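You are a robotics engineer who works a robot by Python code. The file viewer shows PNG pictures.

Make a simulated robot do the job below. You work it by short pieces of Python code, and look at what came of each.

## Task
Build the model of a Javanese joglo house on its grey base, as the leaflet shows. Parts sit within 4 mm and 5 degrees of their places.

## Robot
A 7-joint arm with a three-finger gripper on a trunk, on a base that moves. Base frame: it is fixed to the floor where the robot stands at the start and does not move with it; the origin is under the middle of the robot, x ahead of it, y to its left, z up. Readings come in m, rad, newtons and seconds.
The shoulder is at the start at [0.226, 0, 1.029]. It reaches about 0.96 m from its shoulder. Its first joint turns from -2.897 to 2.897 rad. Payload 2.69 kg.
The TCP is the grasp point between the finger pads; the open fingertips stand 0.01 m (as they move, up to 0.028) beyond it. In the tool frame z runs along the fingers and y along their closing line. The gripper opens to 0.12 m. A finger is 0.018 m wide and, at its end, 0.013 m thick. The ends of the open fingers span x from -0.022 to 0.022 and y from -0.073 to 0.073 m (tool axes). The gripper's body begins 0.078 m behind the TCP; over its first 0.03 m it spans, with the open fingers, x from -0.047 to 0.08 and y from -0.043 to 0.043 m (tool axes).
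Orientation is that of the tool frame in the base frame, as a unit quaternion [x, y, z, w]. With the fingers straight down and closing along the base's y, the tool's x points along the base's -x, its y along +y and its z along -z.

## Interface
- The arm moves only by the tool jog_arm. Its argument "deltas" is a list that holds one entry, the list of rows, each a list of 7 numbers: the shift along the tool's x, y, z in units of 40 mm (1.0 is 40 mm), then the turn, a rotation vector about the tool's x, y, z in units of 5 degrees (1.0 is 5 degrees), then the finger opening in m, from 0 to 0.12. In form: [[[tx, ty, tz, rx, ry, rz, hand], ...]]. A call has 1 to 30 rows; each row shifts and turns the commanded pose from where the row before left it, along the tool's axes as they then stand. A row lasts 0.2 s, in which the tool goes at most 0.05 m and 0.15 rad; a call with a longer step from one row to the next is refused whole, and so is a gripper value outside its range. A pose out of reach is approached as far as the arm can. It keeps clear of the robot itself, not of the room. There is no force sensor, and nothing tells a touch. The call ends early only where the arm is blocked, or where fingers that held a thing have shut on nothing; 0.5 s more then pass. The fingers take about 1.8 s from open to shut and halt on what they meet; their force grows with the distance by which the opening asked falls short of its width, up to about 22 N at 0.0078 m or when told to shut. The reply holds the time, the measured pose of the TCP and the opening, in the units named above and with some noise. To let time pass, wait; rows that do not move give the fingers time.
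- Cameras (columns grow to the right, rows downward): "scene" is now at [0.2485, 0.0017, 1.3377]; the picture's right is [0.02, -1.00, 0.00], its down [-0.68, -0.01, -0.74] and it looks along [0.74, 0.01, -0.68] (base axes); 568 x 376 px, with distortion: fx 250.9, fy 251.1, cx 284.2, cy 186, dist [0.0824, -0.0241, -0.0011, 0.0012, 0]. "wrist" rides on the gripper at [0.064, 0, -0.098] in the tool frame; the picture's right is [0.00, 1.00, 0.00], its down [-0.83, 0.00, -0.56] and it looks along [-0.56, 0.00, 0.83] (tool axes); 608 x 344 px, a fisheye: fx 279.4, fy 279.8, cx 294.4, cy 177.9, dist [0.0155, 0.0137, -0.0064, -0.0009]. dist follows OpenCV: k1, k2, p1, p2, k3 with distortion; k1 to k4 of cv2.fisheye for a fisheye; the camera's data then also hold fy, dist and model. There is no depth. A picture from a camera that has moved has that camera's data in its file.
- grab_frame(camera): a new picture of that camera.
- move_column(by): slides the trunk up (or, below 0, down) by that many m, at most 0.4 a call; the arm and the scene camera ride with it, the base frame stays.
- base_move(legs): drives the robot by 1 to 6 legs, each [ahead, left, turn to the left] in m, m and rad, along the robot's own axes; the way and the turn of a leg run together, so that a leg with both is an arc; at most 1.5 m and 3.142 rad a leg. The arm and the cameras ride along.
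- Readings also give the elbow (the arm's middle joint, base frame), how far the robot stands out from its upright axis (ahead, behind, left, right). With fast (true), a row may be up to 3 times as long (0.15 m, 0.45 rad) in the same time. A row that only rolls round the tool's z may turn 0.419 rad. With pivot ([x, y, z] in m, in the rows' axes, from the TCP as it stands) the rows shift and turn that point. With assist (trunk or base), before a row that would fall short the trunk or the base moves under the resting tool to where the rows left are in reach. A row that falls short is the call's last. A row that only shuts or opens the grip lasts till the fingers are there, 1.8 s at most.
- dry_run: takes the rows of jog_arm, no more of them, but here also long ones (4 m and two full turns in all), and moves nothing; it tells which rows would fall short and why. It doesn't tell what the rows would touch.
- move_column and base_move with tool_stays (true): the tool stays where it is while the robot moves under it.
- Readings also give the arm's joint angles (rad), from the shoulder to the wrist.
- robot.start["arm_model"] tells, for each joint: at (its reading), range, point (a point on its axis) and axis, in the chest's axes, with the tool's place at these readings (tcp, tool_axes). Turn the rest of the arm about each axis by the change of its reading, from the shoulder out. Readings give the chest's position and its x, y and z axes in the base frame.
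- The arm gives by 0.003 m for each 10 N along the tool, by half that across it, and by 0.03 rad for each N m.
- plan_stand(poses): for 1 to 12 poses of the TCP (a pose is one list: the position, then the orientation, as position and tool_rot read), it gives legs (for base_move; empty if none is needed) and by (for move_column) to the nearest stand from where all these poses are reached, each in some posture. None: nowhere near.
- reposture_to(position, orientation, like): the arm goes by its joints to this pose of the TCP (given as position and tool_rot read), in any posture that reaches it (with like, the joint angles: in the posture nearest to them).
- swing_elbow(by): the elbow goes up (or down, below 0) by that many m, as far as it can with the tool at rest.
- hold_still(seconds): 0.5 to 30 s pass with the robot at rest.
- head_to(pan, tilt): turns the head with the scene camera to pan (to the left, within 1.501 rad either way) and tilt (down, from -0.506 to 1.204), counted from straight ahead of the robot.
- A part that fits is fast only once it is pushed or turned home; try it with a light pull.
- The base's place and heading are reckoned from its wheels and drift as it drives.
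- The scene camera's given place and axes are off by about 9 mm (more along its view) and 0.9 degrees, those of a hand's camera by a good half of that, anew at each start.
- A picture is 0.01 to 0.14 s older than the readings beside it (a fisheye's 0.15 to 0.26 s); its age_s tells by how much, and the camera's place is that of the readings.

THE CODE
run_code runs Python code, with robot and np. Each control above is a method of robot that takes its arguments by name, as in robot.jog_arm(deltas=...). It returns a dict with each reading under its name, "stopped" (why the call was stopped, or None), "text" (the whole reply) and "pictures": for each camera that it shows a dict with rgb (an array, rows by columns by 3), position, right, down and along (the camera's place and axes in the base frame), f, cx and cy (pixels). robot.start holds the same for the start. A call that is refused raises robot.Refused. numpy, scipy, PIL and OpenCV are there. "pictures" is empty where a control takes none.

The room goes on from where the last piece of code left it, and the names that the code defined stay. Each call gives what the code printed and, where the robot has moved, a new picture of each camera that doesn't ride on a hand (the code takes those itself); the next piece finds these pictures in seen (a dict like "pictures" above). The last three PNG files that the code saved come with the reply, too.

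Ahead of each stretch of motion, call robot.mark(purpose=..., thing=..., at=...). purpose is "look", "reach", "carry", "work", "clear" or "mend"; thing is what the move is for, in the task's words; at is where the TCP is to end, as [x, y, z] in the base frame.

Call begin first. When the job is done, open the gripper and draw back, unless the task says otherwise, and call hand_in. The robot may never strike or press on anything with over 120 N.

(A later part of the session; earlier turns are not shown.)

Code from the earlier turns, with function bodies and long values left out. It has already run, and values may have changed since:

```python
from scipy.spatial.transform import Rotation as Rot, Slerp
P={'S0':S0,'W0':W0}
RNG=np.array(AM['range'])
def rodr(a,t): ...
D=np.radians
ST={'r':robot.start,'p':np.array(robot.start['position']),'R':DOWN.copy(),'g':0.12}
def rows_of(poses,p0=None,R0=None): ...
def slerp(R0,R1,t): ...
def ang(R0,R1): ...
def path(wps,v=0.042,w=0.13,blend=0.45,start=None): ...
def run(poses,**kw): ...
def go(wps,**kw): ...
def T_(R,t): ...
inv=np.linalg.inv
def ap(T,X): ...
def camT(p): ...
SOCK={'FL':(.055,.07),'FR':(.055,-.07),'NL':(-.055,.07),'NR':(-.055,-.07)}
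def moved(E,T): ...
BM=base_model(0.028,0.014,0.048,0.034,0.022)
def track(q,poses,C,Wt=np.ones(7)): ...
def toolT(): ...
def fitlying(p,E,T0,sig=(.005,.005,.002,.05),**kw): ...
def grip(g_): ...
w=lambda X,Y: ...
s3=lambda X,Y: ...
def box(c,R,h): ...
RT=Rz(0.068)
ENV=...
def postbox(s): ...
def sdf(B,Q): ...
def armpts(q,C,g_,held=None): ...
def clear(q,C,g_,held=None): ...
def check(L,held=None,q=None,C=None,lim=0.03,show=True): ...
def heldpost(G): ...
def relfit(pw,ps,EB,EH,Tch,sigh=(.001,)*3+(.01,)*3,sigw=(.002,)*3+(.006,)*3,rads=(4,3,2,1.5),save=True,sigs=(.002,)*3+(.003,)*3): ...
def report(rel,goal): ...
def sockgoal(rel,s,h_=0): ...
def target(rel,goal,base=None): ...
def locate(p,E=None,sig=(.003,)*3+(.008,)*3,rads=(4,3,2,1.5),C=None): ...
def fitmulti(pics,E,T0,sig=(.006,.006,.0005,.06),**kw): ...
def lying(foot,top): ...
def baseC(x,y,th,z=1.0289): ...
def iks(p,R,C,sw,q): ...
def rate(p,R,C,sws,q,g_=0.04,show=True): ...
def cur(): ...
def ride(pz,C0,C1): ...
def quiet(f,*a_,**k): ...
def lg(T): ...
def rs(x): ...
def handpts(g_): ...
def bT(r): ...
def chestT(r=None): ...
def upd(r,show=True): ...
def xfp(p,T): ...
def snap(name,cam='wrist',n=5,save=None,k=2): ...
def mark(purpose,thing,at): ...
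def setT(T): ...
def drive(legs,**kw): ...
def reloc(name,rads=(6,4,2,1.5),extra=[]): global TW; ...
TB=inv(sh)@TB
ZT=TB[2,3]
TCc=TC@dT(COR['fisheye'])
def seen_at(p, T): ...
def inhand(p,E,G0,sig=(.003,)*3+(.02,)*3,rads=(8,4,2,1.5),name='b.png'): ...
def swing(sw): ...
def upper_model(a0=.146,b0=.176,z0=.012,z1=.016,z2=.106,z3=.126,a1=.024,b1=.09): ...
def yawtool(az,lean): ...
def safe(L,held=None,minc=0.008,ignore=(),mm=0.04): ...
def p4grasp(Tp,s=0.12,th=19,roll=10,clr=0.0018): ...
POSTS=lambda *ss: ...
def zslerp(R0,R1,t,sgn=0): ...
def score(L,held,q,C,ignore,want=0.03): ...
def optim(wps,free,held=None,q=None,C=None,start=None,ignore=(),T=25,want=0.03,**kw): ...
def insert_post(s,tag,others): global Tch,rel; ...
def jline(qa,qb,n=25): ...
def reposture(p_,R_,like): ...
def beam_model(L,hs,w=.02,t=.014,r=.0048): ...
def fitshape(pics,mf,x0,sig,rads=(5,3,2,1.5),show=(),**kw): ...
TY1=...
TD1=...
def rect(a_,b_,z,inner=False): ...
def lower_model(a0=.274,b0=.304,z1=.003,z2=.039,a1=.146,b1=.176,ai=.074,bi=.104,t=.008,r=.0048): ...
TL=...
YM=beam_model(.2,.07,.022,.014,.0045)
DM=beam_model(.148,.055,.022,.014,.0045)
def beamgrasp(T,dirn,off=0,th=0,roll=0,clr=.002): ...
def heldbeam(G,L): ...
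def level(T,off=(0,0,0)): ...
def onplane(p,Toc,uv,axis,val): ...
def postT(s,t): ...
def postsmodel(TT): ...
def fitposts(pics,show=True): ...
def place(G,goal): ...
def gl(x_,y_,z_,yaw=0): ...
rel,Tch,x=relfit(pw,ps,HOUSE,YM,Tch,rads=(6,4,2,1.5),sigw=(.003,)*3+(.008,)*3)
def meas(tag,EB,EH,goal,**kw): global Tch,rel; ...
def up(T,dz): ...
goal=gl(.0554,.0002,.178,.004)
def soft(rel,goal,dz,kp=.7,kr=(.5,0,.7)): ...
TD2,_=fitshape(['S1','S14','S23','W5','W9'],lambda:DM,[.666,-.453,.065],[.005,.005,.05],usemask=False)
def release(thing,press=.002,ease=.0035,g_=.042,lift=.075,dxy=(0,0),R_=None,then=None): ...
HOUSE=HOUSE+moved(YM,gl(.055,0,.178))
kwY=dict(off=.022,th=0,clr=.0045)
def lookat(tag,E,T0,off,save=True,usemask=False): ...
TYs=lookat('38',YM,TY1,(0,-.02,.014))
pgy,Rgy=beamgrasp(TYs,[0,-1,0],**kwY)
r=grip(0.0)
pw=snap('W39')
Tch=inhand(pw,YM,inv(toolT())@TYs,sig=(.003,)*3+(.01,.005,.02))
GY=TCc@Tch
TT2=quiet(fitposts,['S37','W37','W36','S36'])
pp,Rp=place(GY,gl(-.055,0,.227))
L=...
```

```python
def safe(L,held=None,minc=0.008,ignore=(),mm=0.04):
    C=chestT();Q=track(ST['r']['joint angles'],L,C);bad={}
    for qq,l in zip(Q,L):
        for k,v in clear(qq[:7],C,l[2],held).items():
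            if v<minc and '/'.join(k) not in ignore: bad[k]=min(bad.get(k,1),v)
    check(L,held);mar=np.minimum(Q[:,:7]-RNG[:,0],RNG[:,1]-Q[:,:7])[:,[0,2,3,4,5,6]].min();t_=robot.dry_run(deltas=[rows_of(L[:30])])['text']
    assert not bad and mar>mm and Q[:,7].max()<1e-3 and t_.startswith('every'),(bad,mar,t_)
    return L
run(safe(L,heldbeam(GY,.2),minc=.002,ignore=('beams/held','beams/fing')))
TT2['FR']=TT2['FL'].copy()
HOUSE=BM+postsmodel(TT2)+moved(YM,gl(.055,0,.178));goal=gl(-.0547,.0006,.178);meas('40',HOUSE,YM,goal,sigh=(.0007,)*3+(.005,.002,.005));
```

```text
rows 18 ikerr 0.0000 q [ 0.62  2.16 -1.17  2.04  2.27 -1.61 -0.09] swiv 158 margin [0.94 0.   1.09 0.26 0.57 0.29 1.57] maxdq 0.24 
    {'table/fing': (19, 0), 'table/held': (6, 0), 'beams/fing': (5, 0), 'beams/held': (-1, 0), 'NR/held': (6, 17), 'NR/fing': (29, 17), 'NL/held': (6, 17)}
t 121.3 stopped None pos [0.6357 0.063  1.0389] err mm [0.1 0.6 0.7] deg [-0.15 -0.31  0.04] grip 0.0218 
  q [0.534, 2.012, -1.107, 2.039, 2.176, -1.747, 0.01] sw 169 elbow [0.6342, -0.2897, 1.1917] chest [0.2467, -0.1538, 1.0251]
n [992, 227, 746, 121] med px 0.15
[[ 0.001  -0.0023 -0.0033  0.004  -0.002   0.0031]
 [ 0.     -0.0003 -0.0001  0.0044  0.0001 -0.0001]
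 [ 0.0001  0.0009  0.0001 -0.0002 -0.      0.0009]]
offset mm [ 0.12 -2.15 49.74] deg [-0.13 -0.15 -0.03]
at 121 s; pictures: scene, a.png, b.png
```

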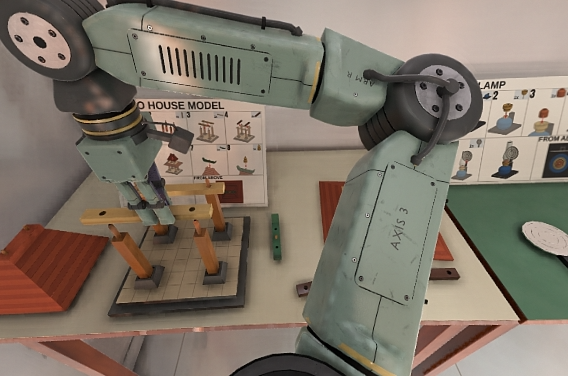

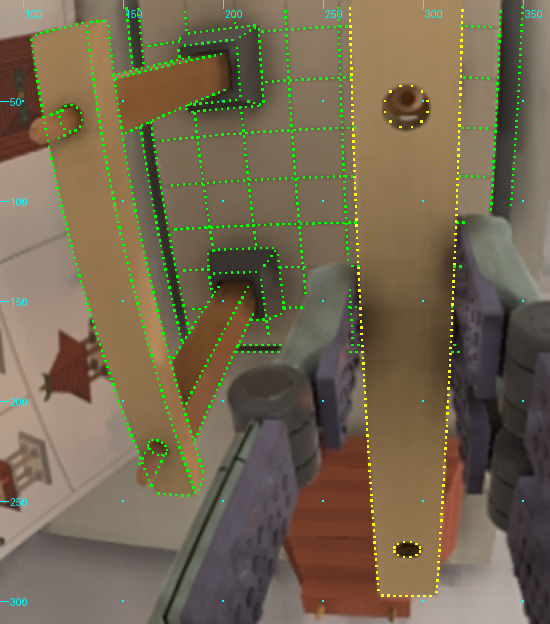

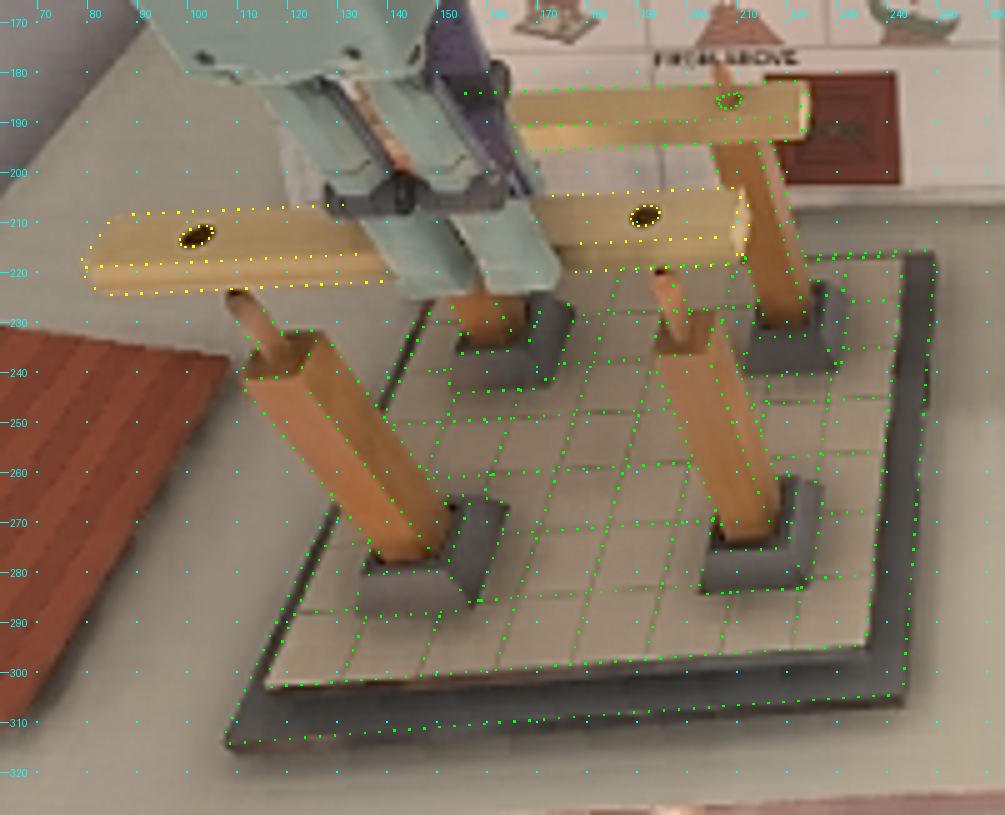

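```python
SH=(.0007,)*3+(.005,.002,.005)
def thread(tag,EH,goal,tip,press=.0035,tol=.0018):
    go([target(rel,up(goal,tip+.0035))],v=.012);quiet(meas,tag+'a',HOUSE,EH,goal,sigh=SH);report(rel,goal);T0=Tch.copy()
    assert np.linalg.norm((rel-goal)[:2,3])<tol and ang(rel[:3,:3],goal[:3,:3])<.02
    go([soft(rel,goal,tip-.001,kp=.6),soft(rel,goal,-press,kp=.6)],v=.009,blend=.2);meas(tag+'b',HOUSE,EH,goal,sigh=SH);print('slip',lg(inv(T0)@Tch))
thread('41',YM,goal,.035)
```

```text
t 122.4 stopped None pos [0.6359 0.067  1.0255] err mm [ 0.5  2.5 -1.5] deg [-0.27 -0.31  0.01] grip 0.0218 
  q [0.525, 1.998, -1.127, 2.056, 2.157, -1.73, 0.019] sw 169 elbow [0.6391, -0.289, 1.1888] chest [0.2467, -0.1537, 1.0251]
offset mm [ 0.73  1.05 37.82] deg [ 0.13 -0.12 -0.07]
t 123.9 stopped None pos [0.6353 0.0642 0.9899] err mm [0.2 0.4 4.2] deg [-0.11 -0.54 -0.03] grip 0.0218 
  q [0.532, 1.958, -1.194, 2.126, 2.094, -1.669, 0.038] sw 169 elbow [0.6449, -0.2943, 1.1751] chest [0.2462, -0.1539, 1.0259]
n [1214, 224, 677, 118] med px 0.18
[[-0.0005 -0.0027 -0.0029  0.0001 -0.0013  0.0028]
 [-0.     -0.0006  0.0001  0.0014  0.      0.0002]
 [-0.0002  0.0001  0.0004 -0.0015  0.0006  0.0012]]
offset mm [ 0.69 -0.34  0.39] deg [ 0.18 -0.17 -0.12]
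slip [-0.     -0.0006  0.0001  0.0014  0.      0.0002]
at 124 s; pictures: scene, a.png, b.png
```

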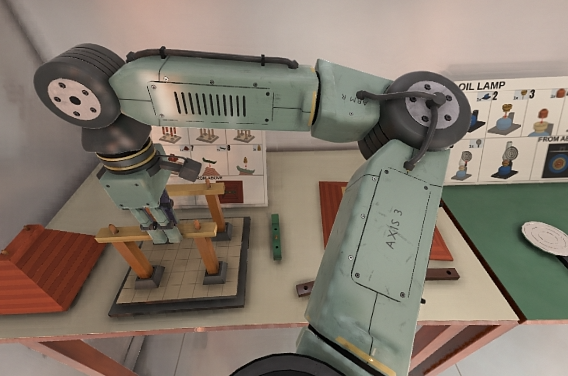

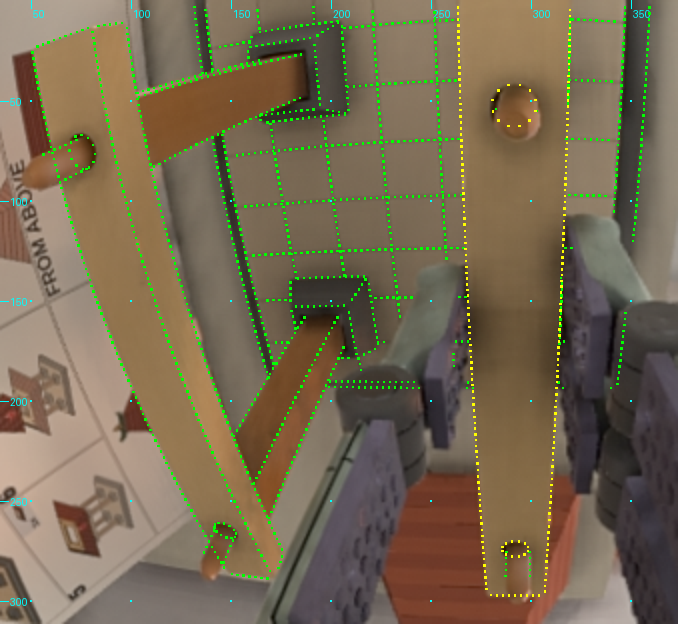

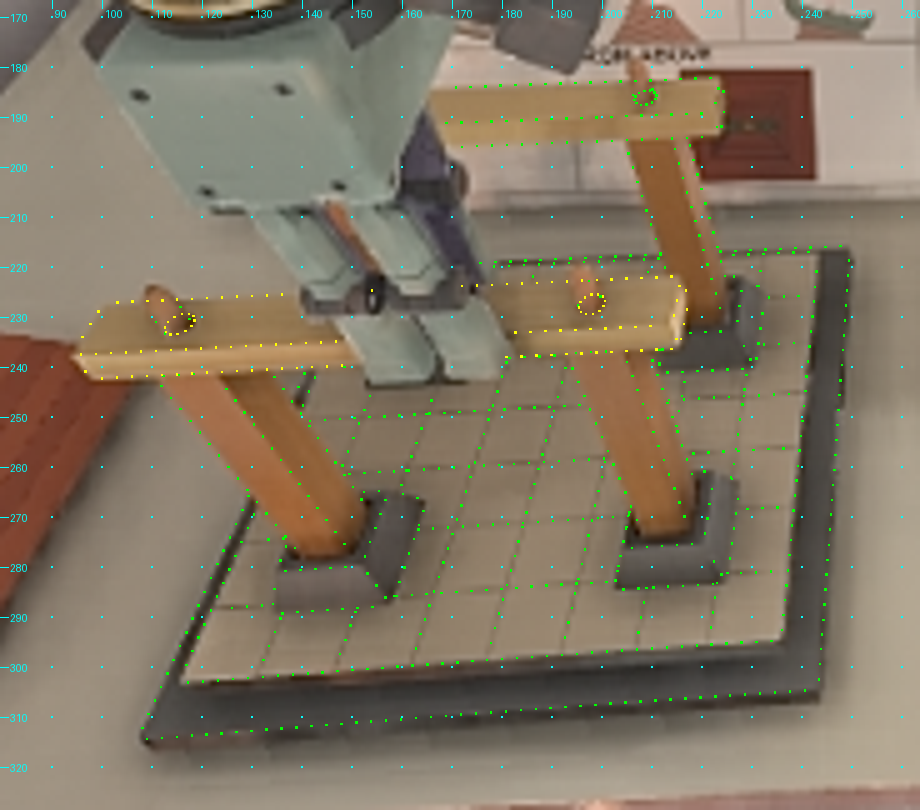

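```python
ENV['Y1']=box(ap(TB,[-.055,0,.185]),TB[:3,:3],[.011,.1,.007]);ENV.pop('beams');ENV['D1']=box(ap(TD1,[0,0,.007]),TD1[:3,:3],[.011,.074,.007])
ENV['low']=box([0.845,-0.39,ZT+.005],TL[:3,:3],[0.138,0.153,0.006]);ENV['low1']=box([0.845,-0.39,ZT+.012],TL[:3,:3],[0.124,0.139,0.013]);ENV['low2']=box([0.845,-0.39,ZT+.02],TL[:3,:3],[0.1,0.115,0.021])
kwD=dict(off=.008,th=0,clr=.005)
def goto_pick(thing,nxt,pg_,Rg_,via,g_=.036,hov=.035,ignore=(),T=10,**kw):
    p1=ST['p']+[0,0,.0035];R0=ST['R']
    L=optim([(p1+[0,0,.07],R0,.042),(via,zslerp(R0,Rg_,.6),g_),(pg_+[0,0,hov+.035],Rg_,g_),(pg_+[0,0,hov],Rg_,g_)],[1],start=(p1,R0,.042),T=T,ignore=ignore,**kw)
    safe([(p1,R0,.042)]+L,ignore=ignore);mark('clear',thing,p1);run([(p1,R0,ST['g']),(p1,R0,.042)]);mark('reach',nxt,pg_);return run(L)
pgd,Rgd=beamgrasp(TD2,[0,-1,0],**kwD)
goto_pick('near long beam','first short beam',pgd,Rgd,(0.68,-0.25,1.03),g_=.034,ignore=('Y1/fing',))
TDs=lookat('42',DM,TD2,(0,-.008,.014));snap('S42','scene');
```

```text
optim 130 99.5 40.2 [array([ 0.706, -0.254,  0.943])]
rows 19 ikerr 0.0001 q [ 1.75  1.49 -1.37  2.01  1.58 -1.79 -1.39] swiv -170 margin [1.11 0.16 1.19 0.26 0.69 0.2  1.61] maxdq 0.23 
    {'NR/fing': (7, 4), 'Y1/fing': (6, 0)}
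Traceback (most recent call last):
  File "code80", line 10, in <module>
    goto_pick('near long beam','first short beam',pgd,Rgd,(0.68,-0.25,1.03),g_=.034,ignore=('Y1/fing',))
    ~~~~~~~~~^^^^^^^^^^^^^^^^^^^^^^^^^^^^^^^^^^^^^^^^^^^^^^^^^^^^^^^^^^^^^^^^^^^^^^^^^^^^^^^^^^^^^^^^^^^
  File "code80", line 8, in goto_pick
    safe([(p1,R0,.042)]+L,ignore=ignore);mark('clear',thing,p1);run([(p1,R0,ST['g']),(p1,R0,.042)]);mark('reach',nxt,pg_);return run(L)
    ~~~~^^^^^^^^^^^^^^^^^^^^^^^^^^^^^^^^
  File "code78", line 8, in safe
    assert not bad and mar>mm and Q[:,7].max()<1e-3 and t_.startswith('every'),(bad,mar,t_)
           ^^^^^^^^^^^^^^^^^^^^^^^^^^^^^^^^^^^^^^^^^^^^^^^^^^^^^^^^^^^^^^^^^^^
AssertionError: ({('NR', 'fing'): np.float64(0.0066482931037026)}, np.float64(0.19601197170359796), 'every row is in reach')
at 124 s; pictures: scene
```

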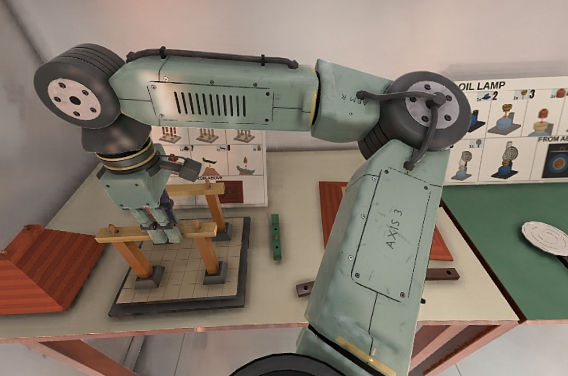

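```python
def score(L,held,q,C,ignore,want=0.03):
    Q=track(q,L,C);c=0
    for qq,l in zip(Q,L):
        Qp,r_,N=armpts(qq[:7],C,l[2],held);N=np.array(N)
        for k,B in ENV.items():
            d_=sdf(B,Qp)-r_
            for ig in ignore:
                if ig.split('/')[0]==k:d_[N==ig.split('/')[1]]=1
            c+=2*(max(0,want-d_.min())/0.01)**2
    mar=np.minimum(Q[:,:7]-RNG[:,0],RNG[:,1]-Q[:,:7]);c+=((np.maximum(0,.2-mar)/.1)**2*[1,.1,1,1,1,1,1]).sum()+Q[:,7].max()*3000
    pp_=np.array([l[0] for l in L]);return c+len(L)*.5+np.linalg.norm(np.diff(pp_,axis=0),axis=1).sum()*30+(np.diff(Q[:,:7],axis=0)**2).sum()*3
def goto_pick(thing,nxt,pg_,Rg_,via,g_=.036,hov=.035,ignore=(),T=10,go_=.042,**kw):
    p1=ST['p']+[0,0,.0035];R0=ST['R']
    L=optim([(p1+[0,0,.085],R0,go_),(via,zslerp(R0,Rg_,.6),g_),(pg_+[0,0,hov+.035],Rg_,g_),(pg_+[0,0,hov],Rg_,g_)],[1],start=(p1,R0,go_),T=T,**kw)
    safe([(p1,R0,go_)]+L,ignore=ignore);mark('clear',thing,p1);run([(p1,R0,ST['g']),(p1,R0,go_)]);mark('reach',nxt,pg_);return run(L)
goto_pick('near long beam','first short beam',pgd,Rgd,(0.68,-0.22,1.03),g_=.034,ignore=('Y1/fing',))
TDs=lookat('42',DM,TD2,(0,-.008,.014));snap('S42','scene');
```

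```text
optim 110 77.8 63.4 [array([ 0.708, -0.166,  0.968])]
rows 19 ikerr 0.0000 q [ 1.78  1.77 -1.55  2.01  1.76 -1.5  -1.42] swiv 171 margin [1.08 0.13 0.89 0.44 0.35 0.   1.58] maxdq 0.18 
    {'NR/fing': (23, 0), 'Y1/fing': (6, 0)}
Traceback (most recent call last):
  File "code81", line 17, in <module>
    goto_pick('near long beam','first short beam',pgd,Rgd,(0.68,-0.22,1.03),g_=.034,ignore=('Y1/fing',))
    ~~~~~~~~~^^^^^^^^^^^^^^^^^^^^^^^^^^^^^^^^^^^^^^^^^^^^^^^^^^^^^^^^^^^^^^^^^^^^^^^^^^^^^^^^^^^^^^^^^^^
  File "code81", line 16, in goto_pick
    safe([(p1,R0,go_)]+L,ignore=ignore);mark('clear',thing,p1);run([(p1,R0,ST['g']),(p1,R0,go_)]);mark('reach',nxt,pg_);return run(L)
    ~~~~^^^^^^^^^^^^^^^^^^^^^^^^^^^^^^^
  File "code78", line 8, in safe
    assert not bad and mar>mm and Q[:,7].max()<1e-3 and t_.startswith('every'),(bad,mar,t_)
           ^^^^^^^^^^^^^^^^^^^^^^^^^^^^^^^^^^^^^^^^^^^^^^^^^^^^^^^^^^^^^^^^^^^
AssertionError: ({}, np.float64(0.0007341952798425311), 'every row is in reach')
at 124 s; pictures: scene
```

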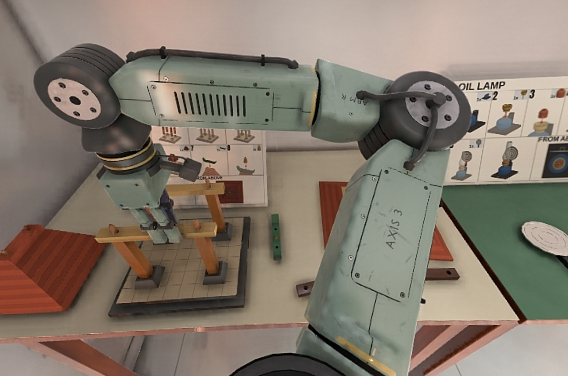

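```python
def goto_pick(thing,nxt,pg_,Rg_,via,g_=.036,hov=.035,ignore=(),go_=.042,lean=12,**kw):
    p1=ST['p']+[0,0,.0035];R0=ST['R']
    L=path([(p1+[0,0,.085],R0,go_),(via,rodr([.5,-.866,0],D(lean))@zslerp(R0,Rg_,.6),g_),(pg_+[0,0,hov+.035],Rg_,g_),(pg_+[0,0,hov],Rg_,g_)],start=(p1,R0,go_),**kw)
    safe([(p1,R0,go_)]+L,ignore=ignore,mm=-1);mark('clear',thing,p1);run([(p1,R0,ST['g']),(p1,R0,go_)]);mark('reach',nxt,pg_);return run(L)
goto_pick('near long beam','first short beam',pgd,Rgd,(0.70,-0.20,1.01),g_=.034,ignore=('Y1/fing',))
TDs=lookat('42',DM,TD2,(0,-.008,.014));snap('S42','scene');
```

```text
rows 19 ikerr 0.0001 q [ 1.7   1.32 -1.25  2.01  1.46 -1.96 -1.4 ] swiv -158 margin [1.16 0.16 1.32 0.33 0.67 0.   1.6 ] maxdq 0.12 
    {'NR/fing': (23, 0), 'Y1/fing': (6, 0)}
t 124.8 stopped None pos [0.6353 0.0642 0.9898] err mm [0.2 0.4 0.6] deg [-0.2  -0.47 -0.03] grip 0.0423 
  q [0.532, 1.958, -1.192, 2.126, 2.094, -1.67, 0.038] sw 169 elbow [0.6495, -0.2945, 1.1748] chest [0.2467, -0.1537, 1.0255]
t 128.8 stopped None pos [ 0.6657 -0.4607  0.8479] err mm [0.6 0.3 2.1] deg [ 0.01 -0.32  0.19] grip 0.0331 
  q [1.772, 1.614, -1.445, 2.005, 1.663, -1.662, -1.4] sw -178 elbow [0.3073, -0.5167, 1.0437] chest [0.2468, -0.1538, 1.0259]
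n [195] med px 0.18
d [ 0.0025  0.0033 -0.0068  0.0045] sd [0.     0.0001 0.0002 0.0009]
n [195] med px 0.18
inhand [ 0.      0.     -0.0001 -0.0003  0.      0.    ] [0.0001 0.0001 0.0003 0.0037 0.005  0.001 ]
seen [ 0.6633 -0.4501  0.769   0.      0.      0.0655] moved [-0.0013  0.003  -0.0087  0.      0.      0.001 ]
at 129 s; pictures: scene, a.png, b.png
```

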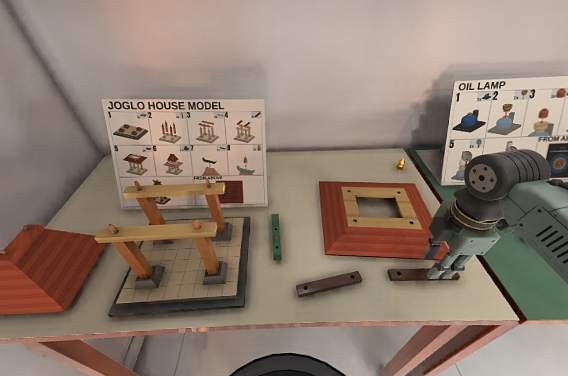

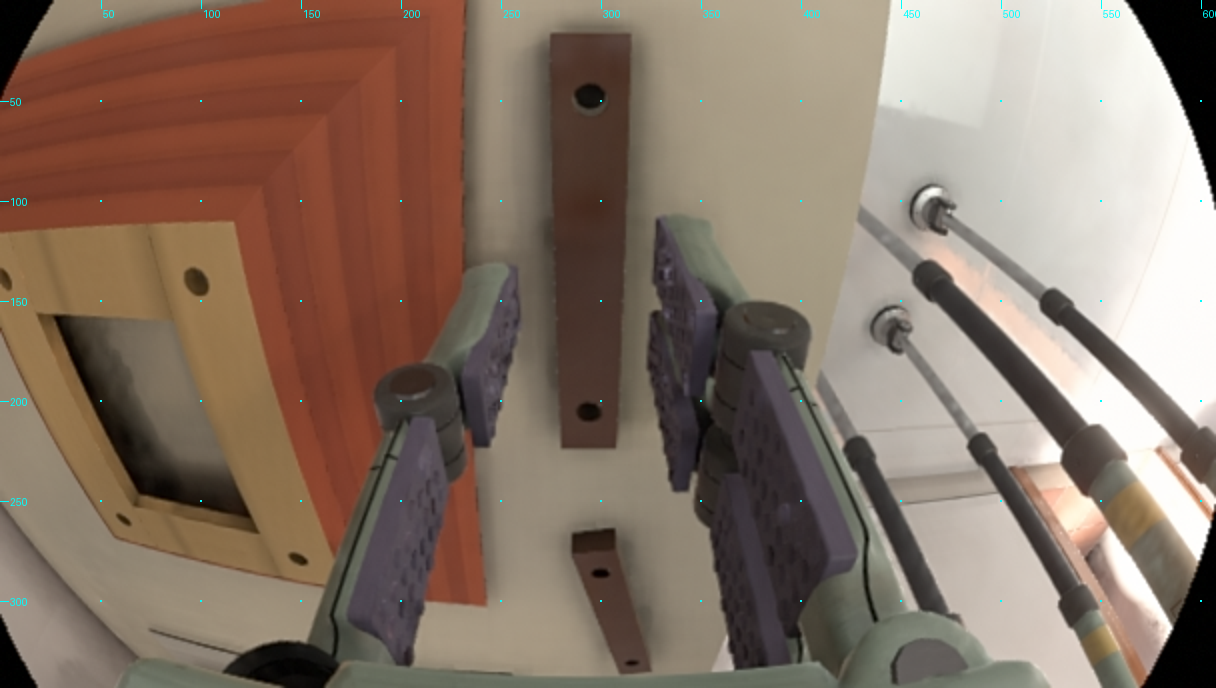

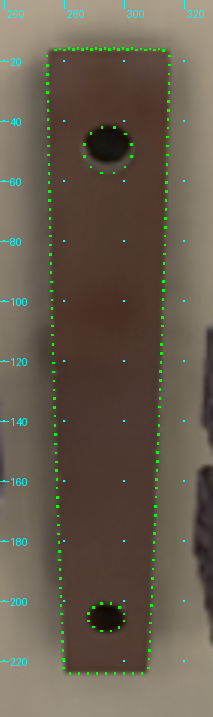

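```python
print(P['W42']['age_s']);r=robot.hold_still(seconds=.5);upd(r)
TDs=lookat('43',DM,TD2,(0,-.008,.014))
```

```text
0.198
t 129.3 stopped None pos [ 0.6656 -0.4605  0.8484] err mm [0.5 0.5 2.6] deg [-0.15 -0.33  0.19] grip 0.0331 
  q [1.772, 1.614, -1.445, 2.007, 1.663, -1.662, -1.398] sw -178 elbow [0.3078, -0.5125, 1.0462] chest [0.2467, -0.1537, 1.0259]
n [195] med px 0.18
d [ 0.0001  0.0048 -0.0006  0.005 ] sd [0.     0.0001 0.0002 0.0009]
n [195] med px 0.17
inhand [ 0.      0.     -0.0001  0.0011 -0.      0.    ] [0.0001 0.0001 0.0003 0.0036 0.005  0.001 ]
seen [ 0.6632 -0.4502  0.7745  0.      0.      0.0662] moved [-0.0014  0.0028 -0.0032  0.      0.      0.0018]
at 129 s; pictures: scene, a.png, b.png
```

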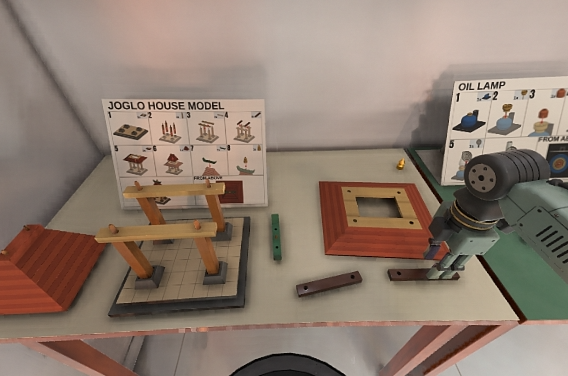

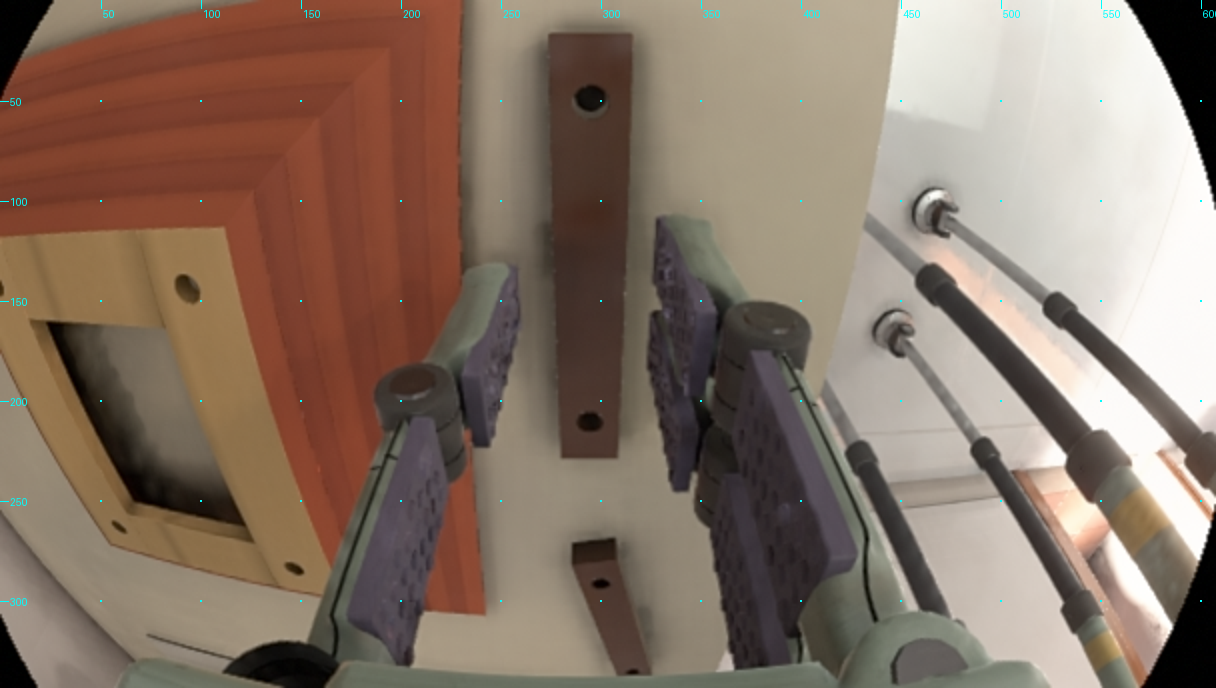

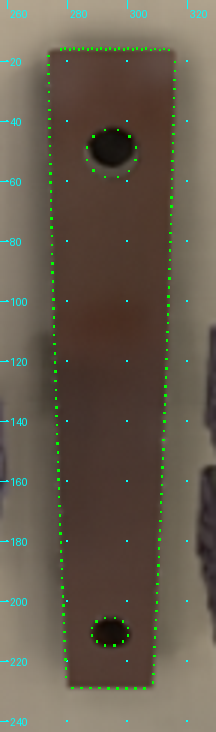

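```python
_run=run
def run(poses,settle=True,**kw):
    poses=list(poses)
    if settle and len(poses)>2 and len(poses)%30!=0: poses.append(poses[-1])
    return _run(poses,**kw)
def pick_and_carry_D(tag,TDs,y_,name,via):
    global Tch,goal
    pg_,Rg_=beamgrasp(TDs,[0,-1,0],**kwD)
    go([(pg_,Rg_,None)],v=.018);r=grip(0.0);assert .020<r['gripper_width']<.024
    pw=snap('W'+tag+'g');Tch=inhand(pw,DM,inv(toolT())@TDs,sig=(.003,)*3+(.01,.005,.02));G_=TCc@Tch;print(G_)
    goal=gl(0,y_,.192,-np.pi/2);pp,Rp=place(G_,up(goal,.035))
    L=path([(pg_+[0,0,.11],Rg_,0),(via,rodr([.5,-.866,0],D(6))@slerp(Rg_,Rp,.65),0),(pp+[0,-.02,.045],Rp,0),(pp,Rp,0)])
    safe(L,heldbeam(G_,.148),minc=.002,mm=-1);mark('carry',name,pp-[0,0,.035]);run(L);meas(tag,HOUSE,DM,goal,sigh=SH)
HOUSE=HOUSE+moved(YM,gl(-.0547,.0005,.178))
pick_and_carry_D('44',TDs,.0703,'first short beam onto the left pins',(0.70,-0.19,1.07))
```

```text
t 130.6 stopped None pos [ 0.6657 -0.4573  0.8098] err mm [2.  0.9 2.3] deg [ 0.01 -0.32  0.08] grip 0.0331 
  q [1.78, 1.564, -1.522, 2.033, 1.585, -1.614, -1.388] sw -178 elbow [0.306, -0.5114, 1.0271] chest [0.2469, -0.1527, 1.0282]
t 131.4 stopped None pos [ 0.6657 -0.4572  0.8098] err mm [2.  1.  2.3] deg [ 0.01 -0.32  0.08] grip 0.0221 
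  q [1.78, 1.564, -1.522, 2.033, 1.585, -1.614, -1.388] sw -178 elbow [0.306, -0.5114, 1.0271] chest [0.2469, -0.1527, 1.0282]
n [212] med px 0.19
inhand [ 0.0001 -0.0012  0.001  -0.0009  0.0004  0.0024] [0.0001 0.0001 0.0002 0.0031 0.0049 0.0008]
[[-0.0024 -1.     -0.0009 -0.0068]
 [-1.      0.0024 -0.0004 -0.0001]
 [ 0.0004  0.0009 -1.      0.032 ]
 [ 0.      0.      0.      1.    ]]
rows 21 ikerr 0.0001 q [ 0.27  2.14 -1.37  1.76  2.16 -1.64  1.49] swiv 160 margin [1.08 0.   1.07 0.47 0.57 0.27 1.51] maxdq 0.21 
    {'table/fing': (17, 0), 'table/held': (6, 0), 'low/fing': (22, 0), 'low/held': (26, 0), 'Y2/held': (29, 20), 'Y1/held': (29, 20), 'FL/held': (6, 20), 'NL/fing': (28, 20), 'NL/held': (6, 20)}
t 136.2 stopped None pos [0.6777 0.1609 1.0361] err mm [ 1.2  2.6 -0.7] deg [-0.08 -0.3  -0.05] grip 0.0221 
  q [0.22, 1.998, -1.262, 1.749, 2.051, -1.772, 1.566] sw 171 elbow [0.6711, -0.189, 1.1835] chest [0.247, -0.1524, 1.0251]
n [1059, 195, 921, 76] med px 0.18
[[-0.0003 -0.0038 -0.002  -0.0037 -0.001   0.0035]
 [ 0.      0.0005 -0.0004  0.0026  0.     -0.0003]
 [ 0.0001  0.0032 -0.0008  0.004   0.0003  0.0013]]
offset mm [ 0.11  1.25 34.7 ] deg [ 0.04 -0.72 -0.2 ]
at 136 s; pictures: scene, a.png, b.png
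```

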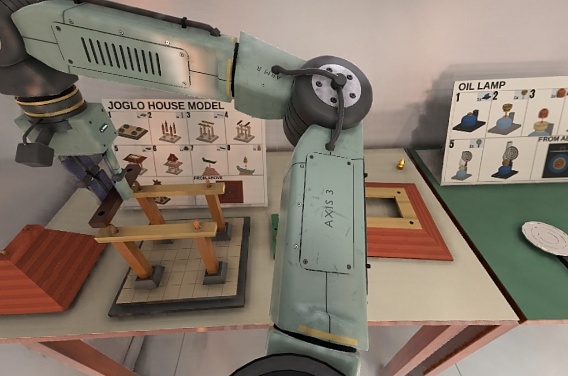

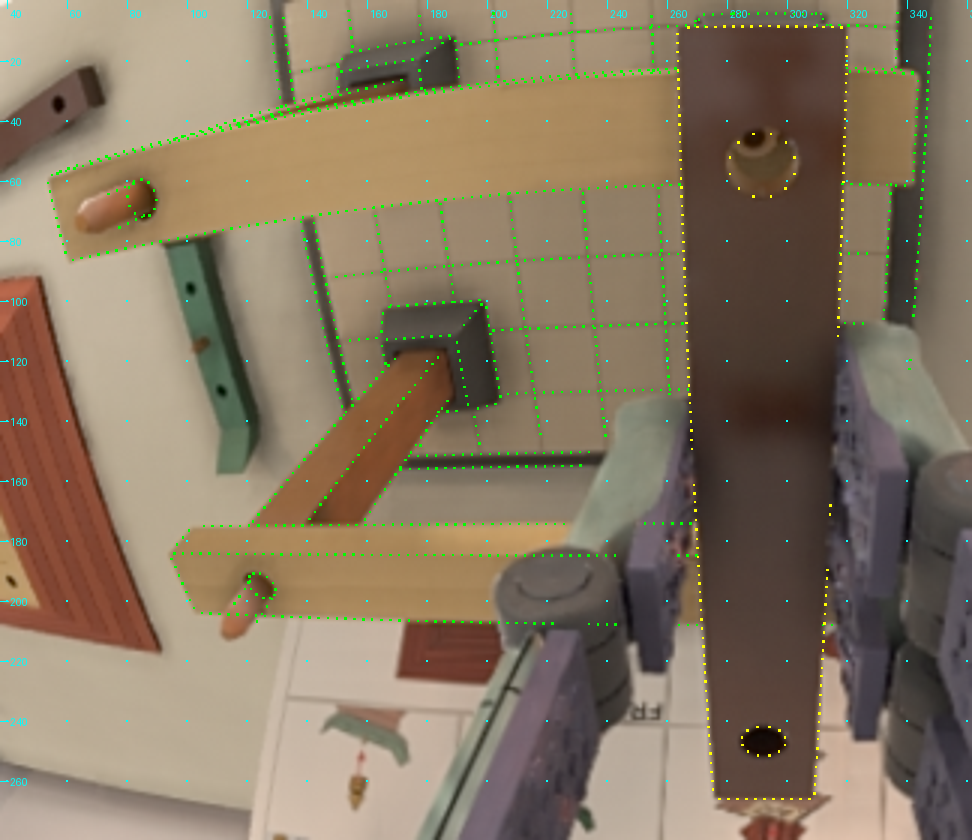

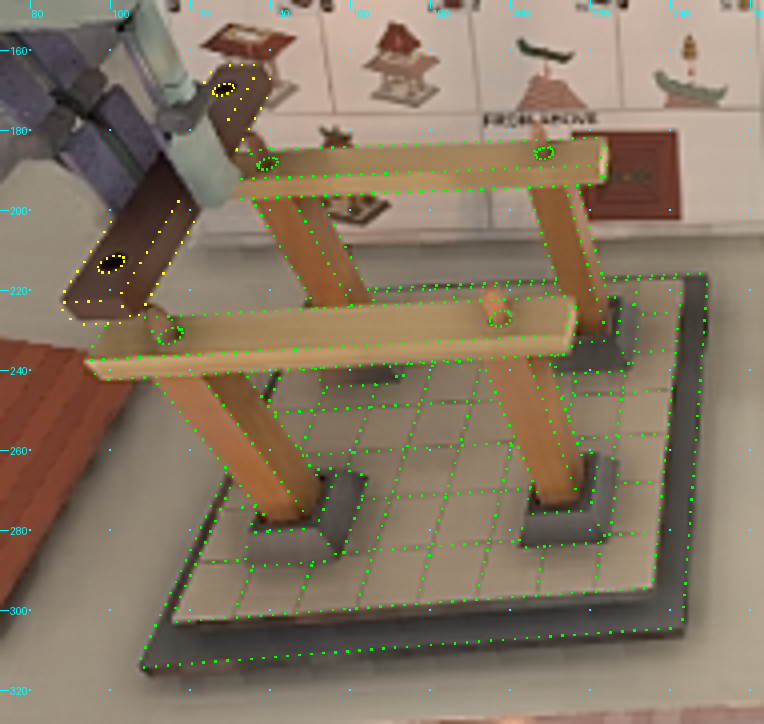

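```python
Tbc=rel@inv(Tch);tp=onplane(P['W44'],Tbc,[(288.3,45.8)],2,.213);print('NL tip',tp)
assert np.linalg.norm(tp[:2]-[-.055,.0703])<.0015
def soft(rel,goal,dz,kp=.7,kr=(.5,.5,.7)):
    rv=Rot.from_matrix(goal[:3,:3]@rel[:3,:3].T).as_rotvec()*kr;t_=rel[:3,3]+(goal[:3,3]-rel[:3,3])*kp;t_[2]=goal[2,3]+dz
    return target(rel,T_(Rot.from_rotvec(rv).as_matrix()@rel[:3,:3],t_))
thread('45',DM,goal,.021)
```

```text
NL tip [-0.0553  0.0699  0.213 ]
t 137.0 stopped None pos [0.6774 0.159  1.0256] err mm [ 0.5  1.9 -1.1] deg [-0.01 -0.44 -0.36] grip 0.0221 
  q [0.223, 1.981, -1.274, 1.763, 2.042, -1.761, 1.569] sw 171 elbow [0.6715, -0.195, 1.1778] chest [0.247, -0.1523, 1.0251]
offset mm [ 0.97 -0.56 26.07] deg [ 0.03 -0.38 -0.25]
t 138.5 stopped None pos [0.6758 0.1592 1.0013] err mm [-0.6  1.8  4.2] deg [-0.22 -0.29 -0.08] grip 0.0221 
  q [0.227, 1.955, -1.312, 1.801, 2.018, -1.721, 1.573] sw 171 elbow [0.677, -0.1944, 1.1695] chest [0.2472, -0.1522, 1.0269]
n [1189, 176, 859, 69] med px 0.18
[[-0.0024 -0.0005 -0.0009 -0.0019 -0.0007  0.0012]
 [-0.0001 -0.0003  0.0006  0.0033 -0.      0.0002]
 [ 0.0005  0.0019  0.0006  0.0011 -0.0005  0.0021]]
offset mm [-0.4  -0.07 -0.04] deg [-0.25 -0.1   0.23]
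slip [-0.0001 -0.0003  0.0006  0.0033 -0.      0.0002]
at 139 s; pictures: scene, a.png, b.png
```

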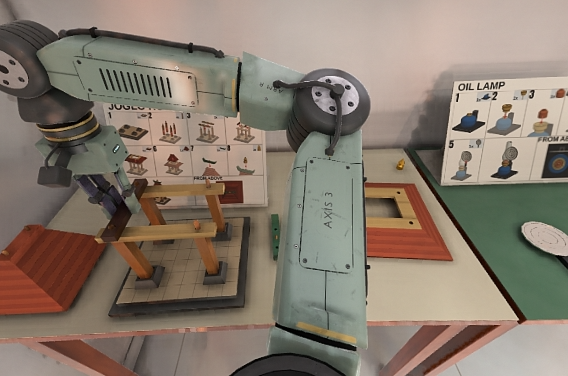

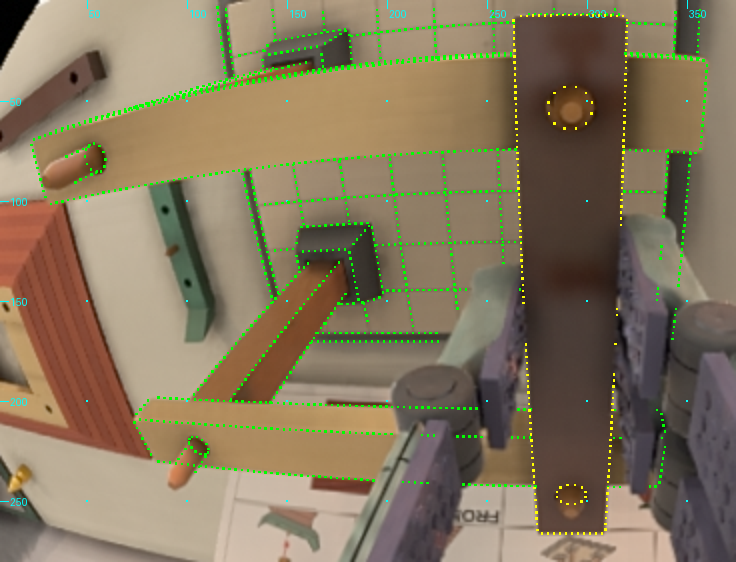

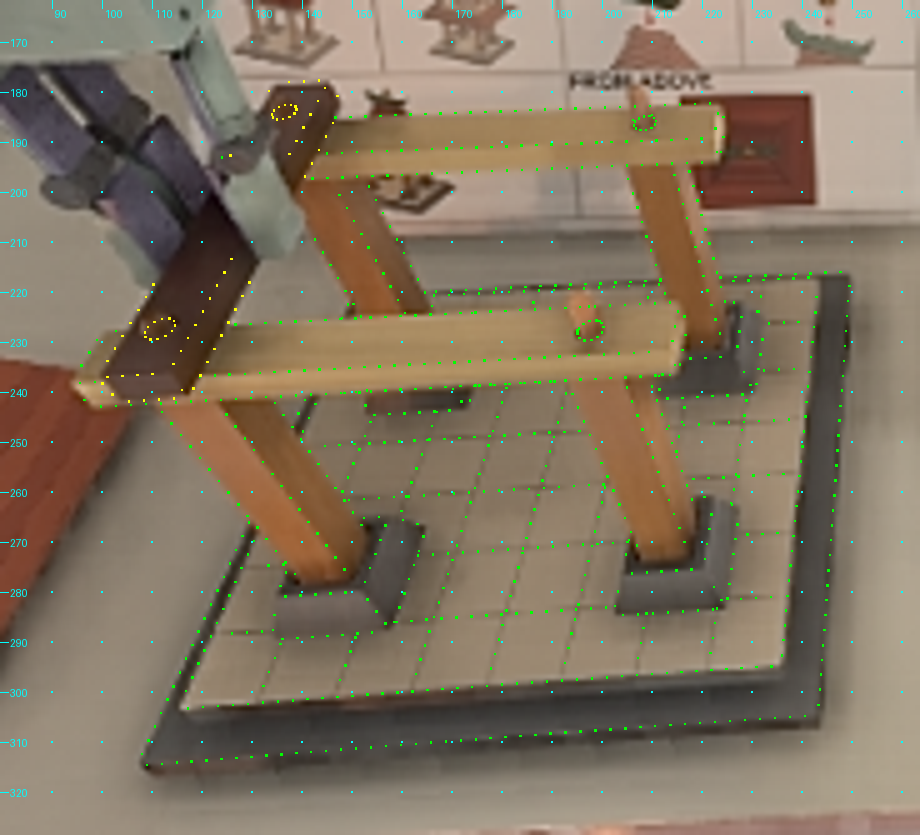

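```python
HOUSE=HOUSE+moved(DM,goal);ENV['DL']=box(ap(TB,[0,.07,.199]),TB[:3,:3],[.074,.011,.007]);ENV.pop('D1')
pgd,Rgd=beamgrasp(TD1,[0,-1,0],**kwD)
goto_pick('first short beam','second short beam',pgd,Rgd,(0.67,-0.17,1.05),g_=.036,ignore=('DL/fing',),lean=10)
TDs=lookat('46',DM,TD1,(0,-.008,.014));snap('S46','scene');
```

```text
rows 19 ikerr 0.0000 q [ 1.47  1.28 -1.26  2.46  1.62 -1.99 -0.89] swiv -158 margin [1.4  0.15 1.26 0.11 0.77 0.   1.43] maxdq 0.20 
    {'NL/fing': (21, 0), 'Y1/fing': (18, 0), 'DL/fing': (6, 0)}
t 139.4 stopped None pos [0.6771 0.1574 0.999 ] err mm [ 0.7  0.  -1.6] deg [-0.22 -0.29 -0.08] grip 0.0424 
  q [0.23, 1.953, -1.311, 1.805, 2.016, -1.721, 1.573] sw 171 elbow [0.677, -0.1954, 1.1684] chest [0.2463, -0.1534, 1.0251]
t 143.5 stopped None pos [ 0.6371 -0.246   0.8462] err mm [1.6 1.4 0.4] deg [-0.32 -0.04  0.01] grip 0.0366 
  q [1.539, 1.621, -1.395, 2.457, 1.733, -1.646, -0.915] sw -179 elbow [0.3927, -0.5093, 1.0499] chest [0.2463, -0.1533, 1.0247]
n [197] med px 0.17
d [ 0.0002  0.0045 -0.0021  0.0032] sd [0.     0.0001 0.0002 0.0009]
n [193] med px 0.16
inhand [-0.     -0.     -0.0001 -0.0001  0.0001 -0.    ] [0.0001 0.0001 0.0003 0.0035 0.005  0.001 ]
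seen [ 0.6314 -0.2386  0.7761  0.      0.      0.2725] moved [-0.002   0.001  -0.0017  0.      0.      0.0035]
at 144 s; pictures: scene, a.png, b.png
```

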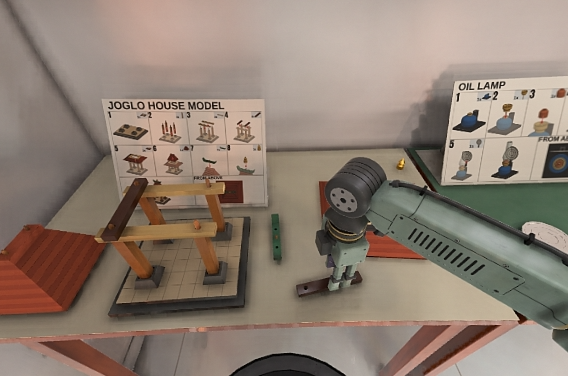

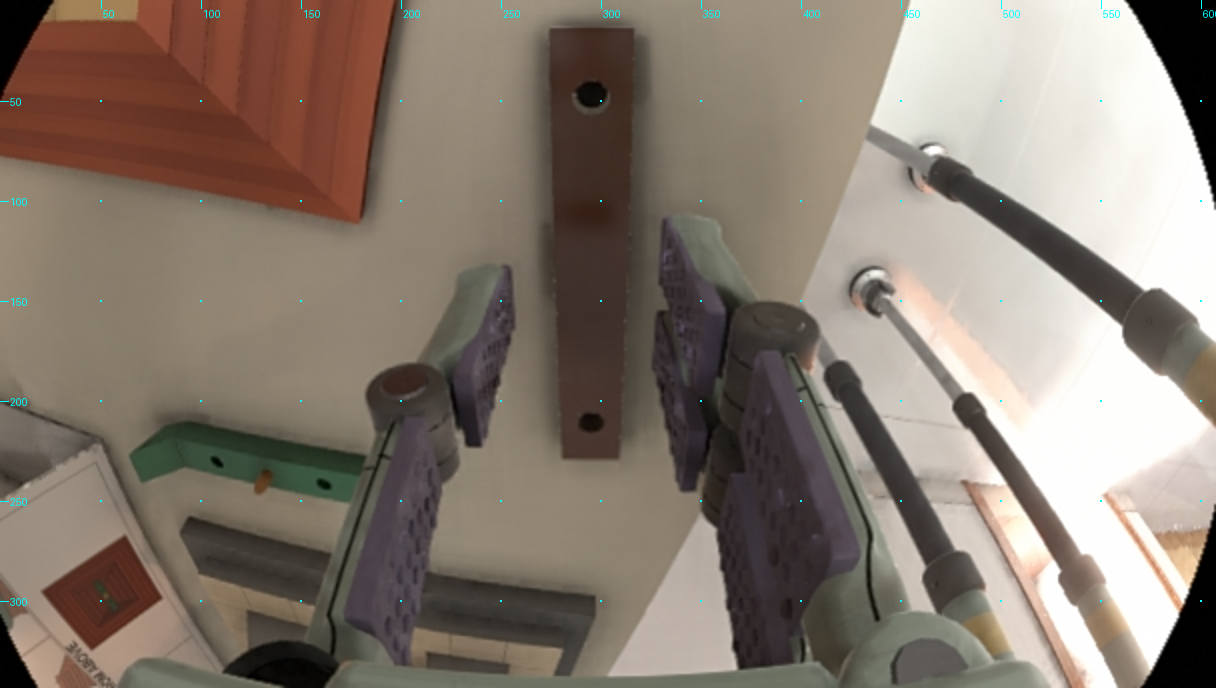

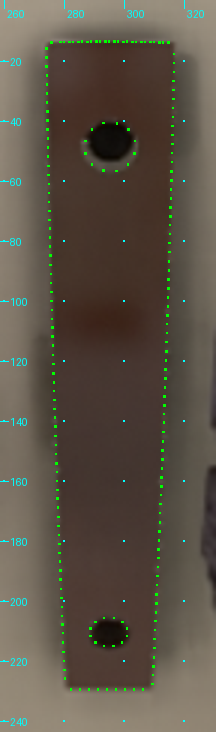

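```python
pick_and_carry_D('47',TDs,-.0698,'second short beam onto the right pins',(0.66,-0.19,1.07))
```

```text
t 144.8 stopped None pos [ 0.6348 -0.2451  0.8103] err mm [1.3 1.2 1.2] deg [-0.32 -0.04 -0.18] grip 0.0366 
  q [1.545, 1.576, -1.501, 2.478, 1.623, -1.614, -0.906] sw -179 elbow [0.3917, -0.5146, 1.0311] chest [0.2463, -0.1534, 1.0246]
t 145.6 stopped None pos [ 0.6348 -0.2451  0.8102] err mm [1.3 1.2 1.1] deg [-0.46 -0.23  0.23] grip 0.022 
  q [1.543, 1.574, -1.501, 2.478, 1.621, -1.614, -0.915] sw -179 elbow [0.3897, -0.5131, 1.0307] chest [0.2463, -0.1534, 1.0246]
n [207] med px 0.24
inhand [ 0.0001 -0.0003 -0.      0.0073  0.0001 -0.0017] [0.0001 0.0001 0.0002 0.0034 0.0049 0.0009]
[[ 0.0017 -1.      0.0073 -0.0077]
 [-1.     -0.0017 -0.     -0.0001]
 [ 0.0001 -0.0073 -1.      0.033 ]
 [ 0.      0.      0.      1.    ]]
rows 19 ikerr 0.0001 q [ 0.74  2.15 -1.22  1.97  2.25 -1.63  1.28] swiv 159 margin [1.31 0.01 1.11 0.1  0.52 0.29 1.72] maxdq 0.23 
    {'table/fing': (18, 0), 'table/held': (6, 0), 'FR/held': (6, 18), 'NR/fing': (28, 18), 'NR/held': (6, 18), 'Y2/held': (29, 18), 'Y1/held': (29, 18)}
t 149.8 stopped None pos [0.6884 0.0209 1.0375] err mm [ 1.5  2.3 -0.3] deg [-0.33  0.03  0.17] grip 0.022 
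  q [0.653, 1.997, -1.141, 1.972, 2.145, -1.766, 1.384] sw 171 elbow [0.6199, -0.3246, 1.1847] chest [0.2469, -0.154, 1.0251]
n [1172, 194, 915, 53] med px 0.19
[[-0.0031  0.0003 -0.0042 -0.0018 -0.0032  0.0048]
 [-0.     -0.0002 -0.      0.0021  0.0001  0.0013]
 [ 0.0009  0.0021 -0.0001  0.002  -0.0008  0.0016]]
offset mm [-1.14 -1.37 38.56] deg [-0.34 -0.34 -0.16]
at 150 s; pictures: scene, a.png, b.png
```

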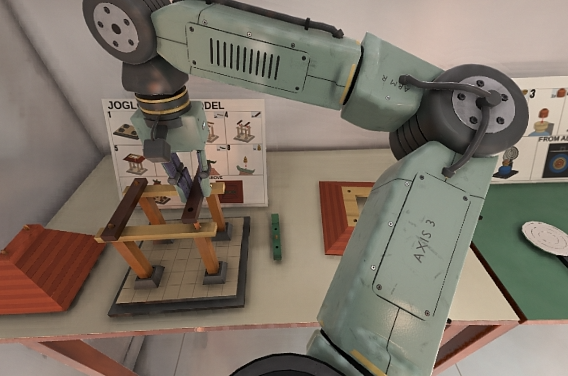

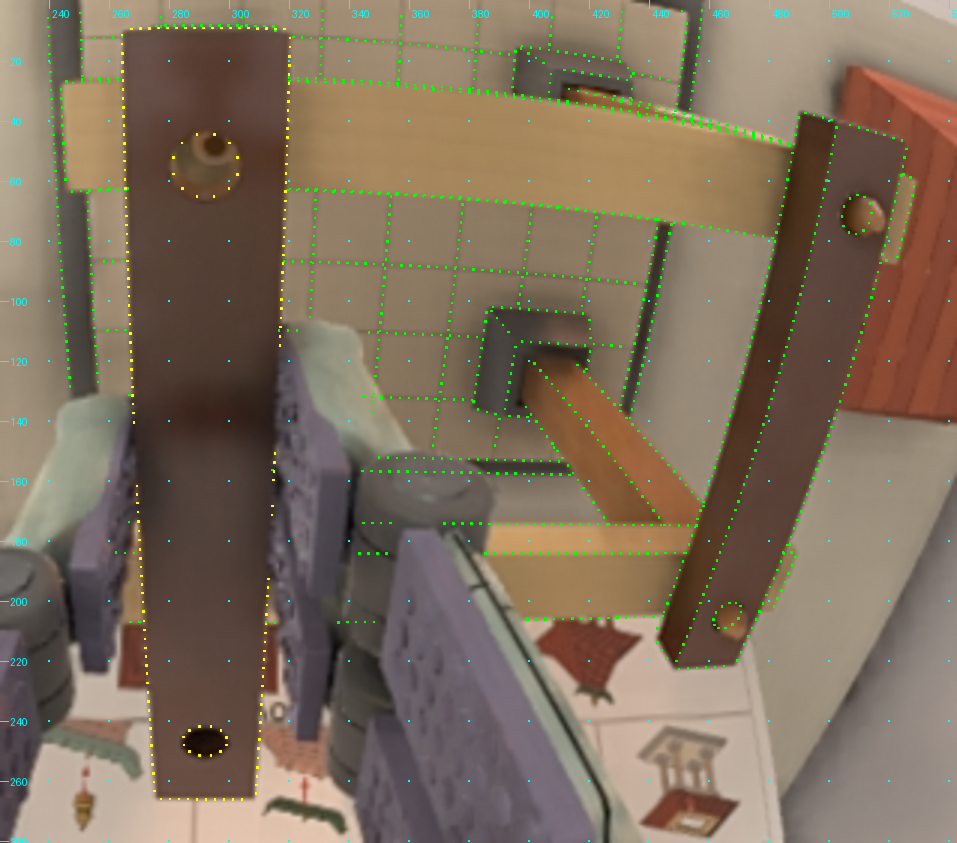

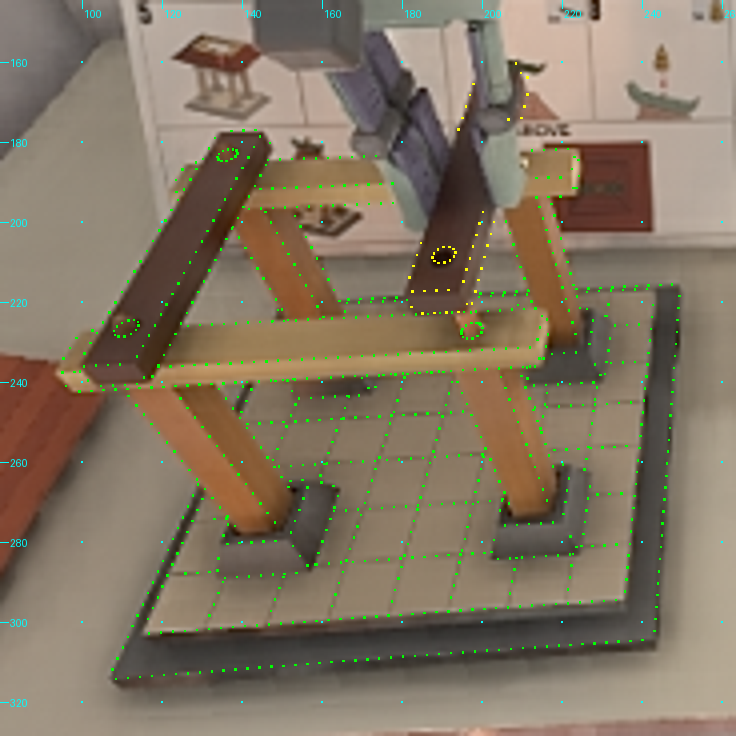

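```python
Tbc=rel@inv(Tch);tp=onplane(P['W47'],Tbc,[(295,48)],2,.213);print('NR tip',tp)
assert np.linalg.norm(tp[:2]-[-.055,-.0698])<.0015
thread('48',DM,goal,.021)
```

```text
NR tip [-0.0552 -0.0698  0.213 ]
t 151.1 stopped None pos [0.6888 0.0203 1.0231] err mm [ 0.6  0.4 -0.7] deg [-0.07 -0.32 -0.11] grip 0.022 
  q [0.656, 1.974, -1.161, 1.997, 2.119, -1.742, 1.388] sw 171 elbow [0.625, -0.3263, 1.1799] chest [0.2468, -0.154, 1.0251]
offset mm [ 1.75  1.72 20.42] deg [ 0.34 -0.28 -0.11]
Traceback (most recent call last):
  File "code88", line 4, in <module>
    thread('48',DM,goal,.021)
    ~~~~~~^^^^^^^^^^^^^^^^^^^
  File "code79", line 5, in thread
    assert np.linalg.norm((rel-goal)[:2,3])<tol and ang(rel[:3,:3],goal[:3,:3])<.02
           ^^^^^^^^^^^^^^^^^^^^^^^^^^^^^^^^^^^^^^^^^^^^^^^^^^^^^^^^^^^^^^^^^^^^^^^^
AssertionError
at 151 s; pictures: scene, a.png, b.png
```

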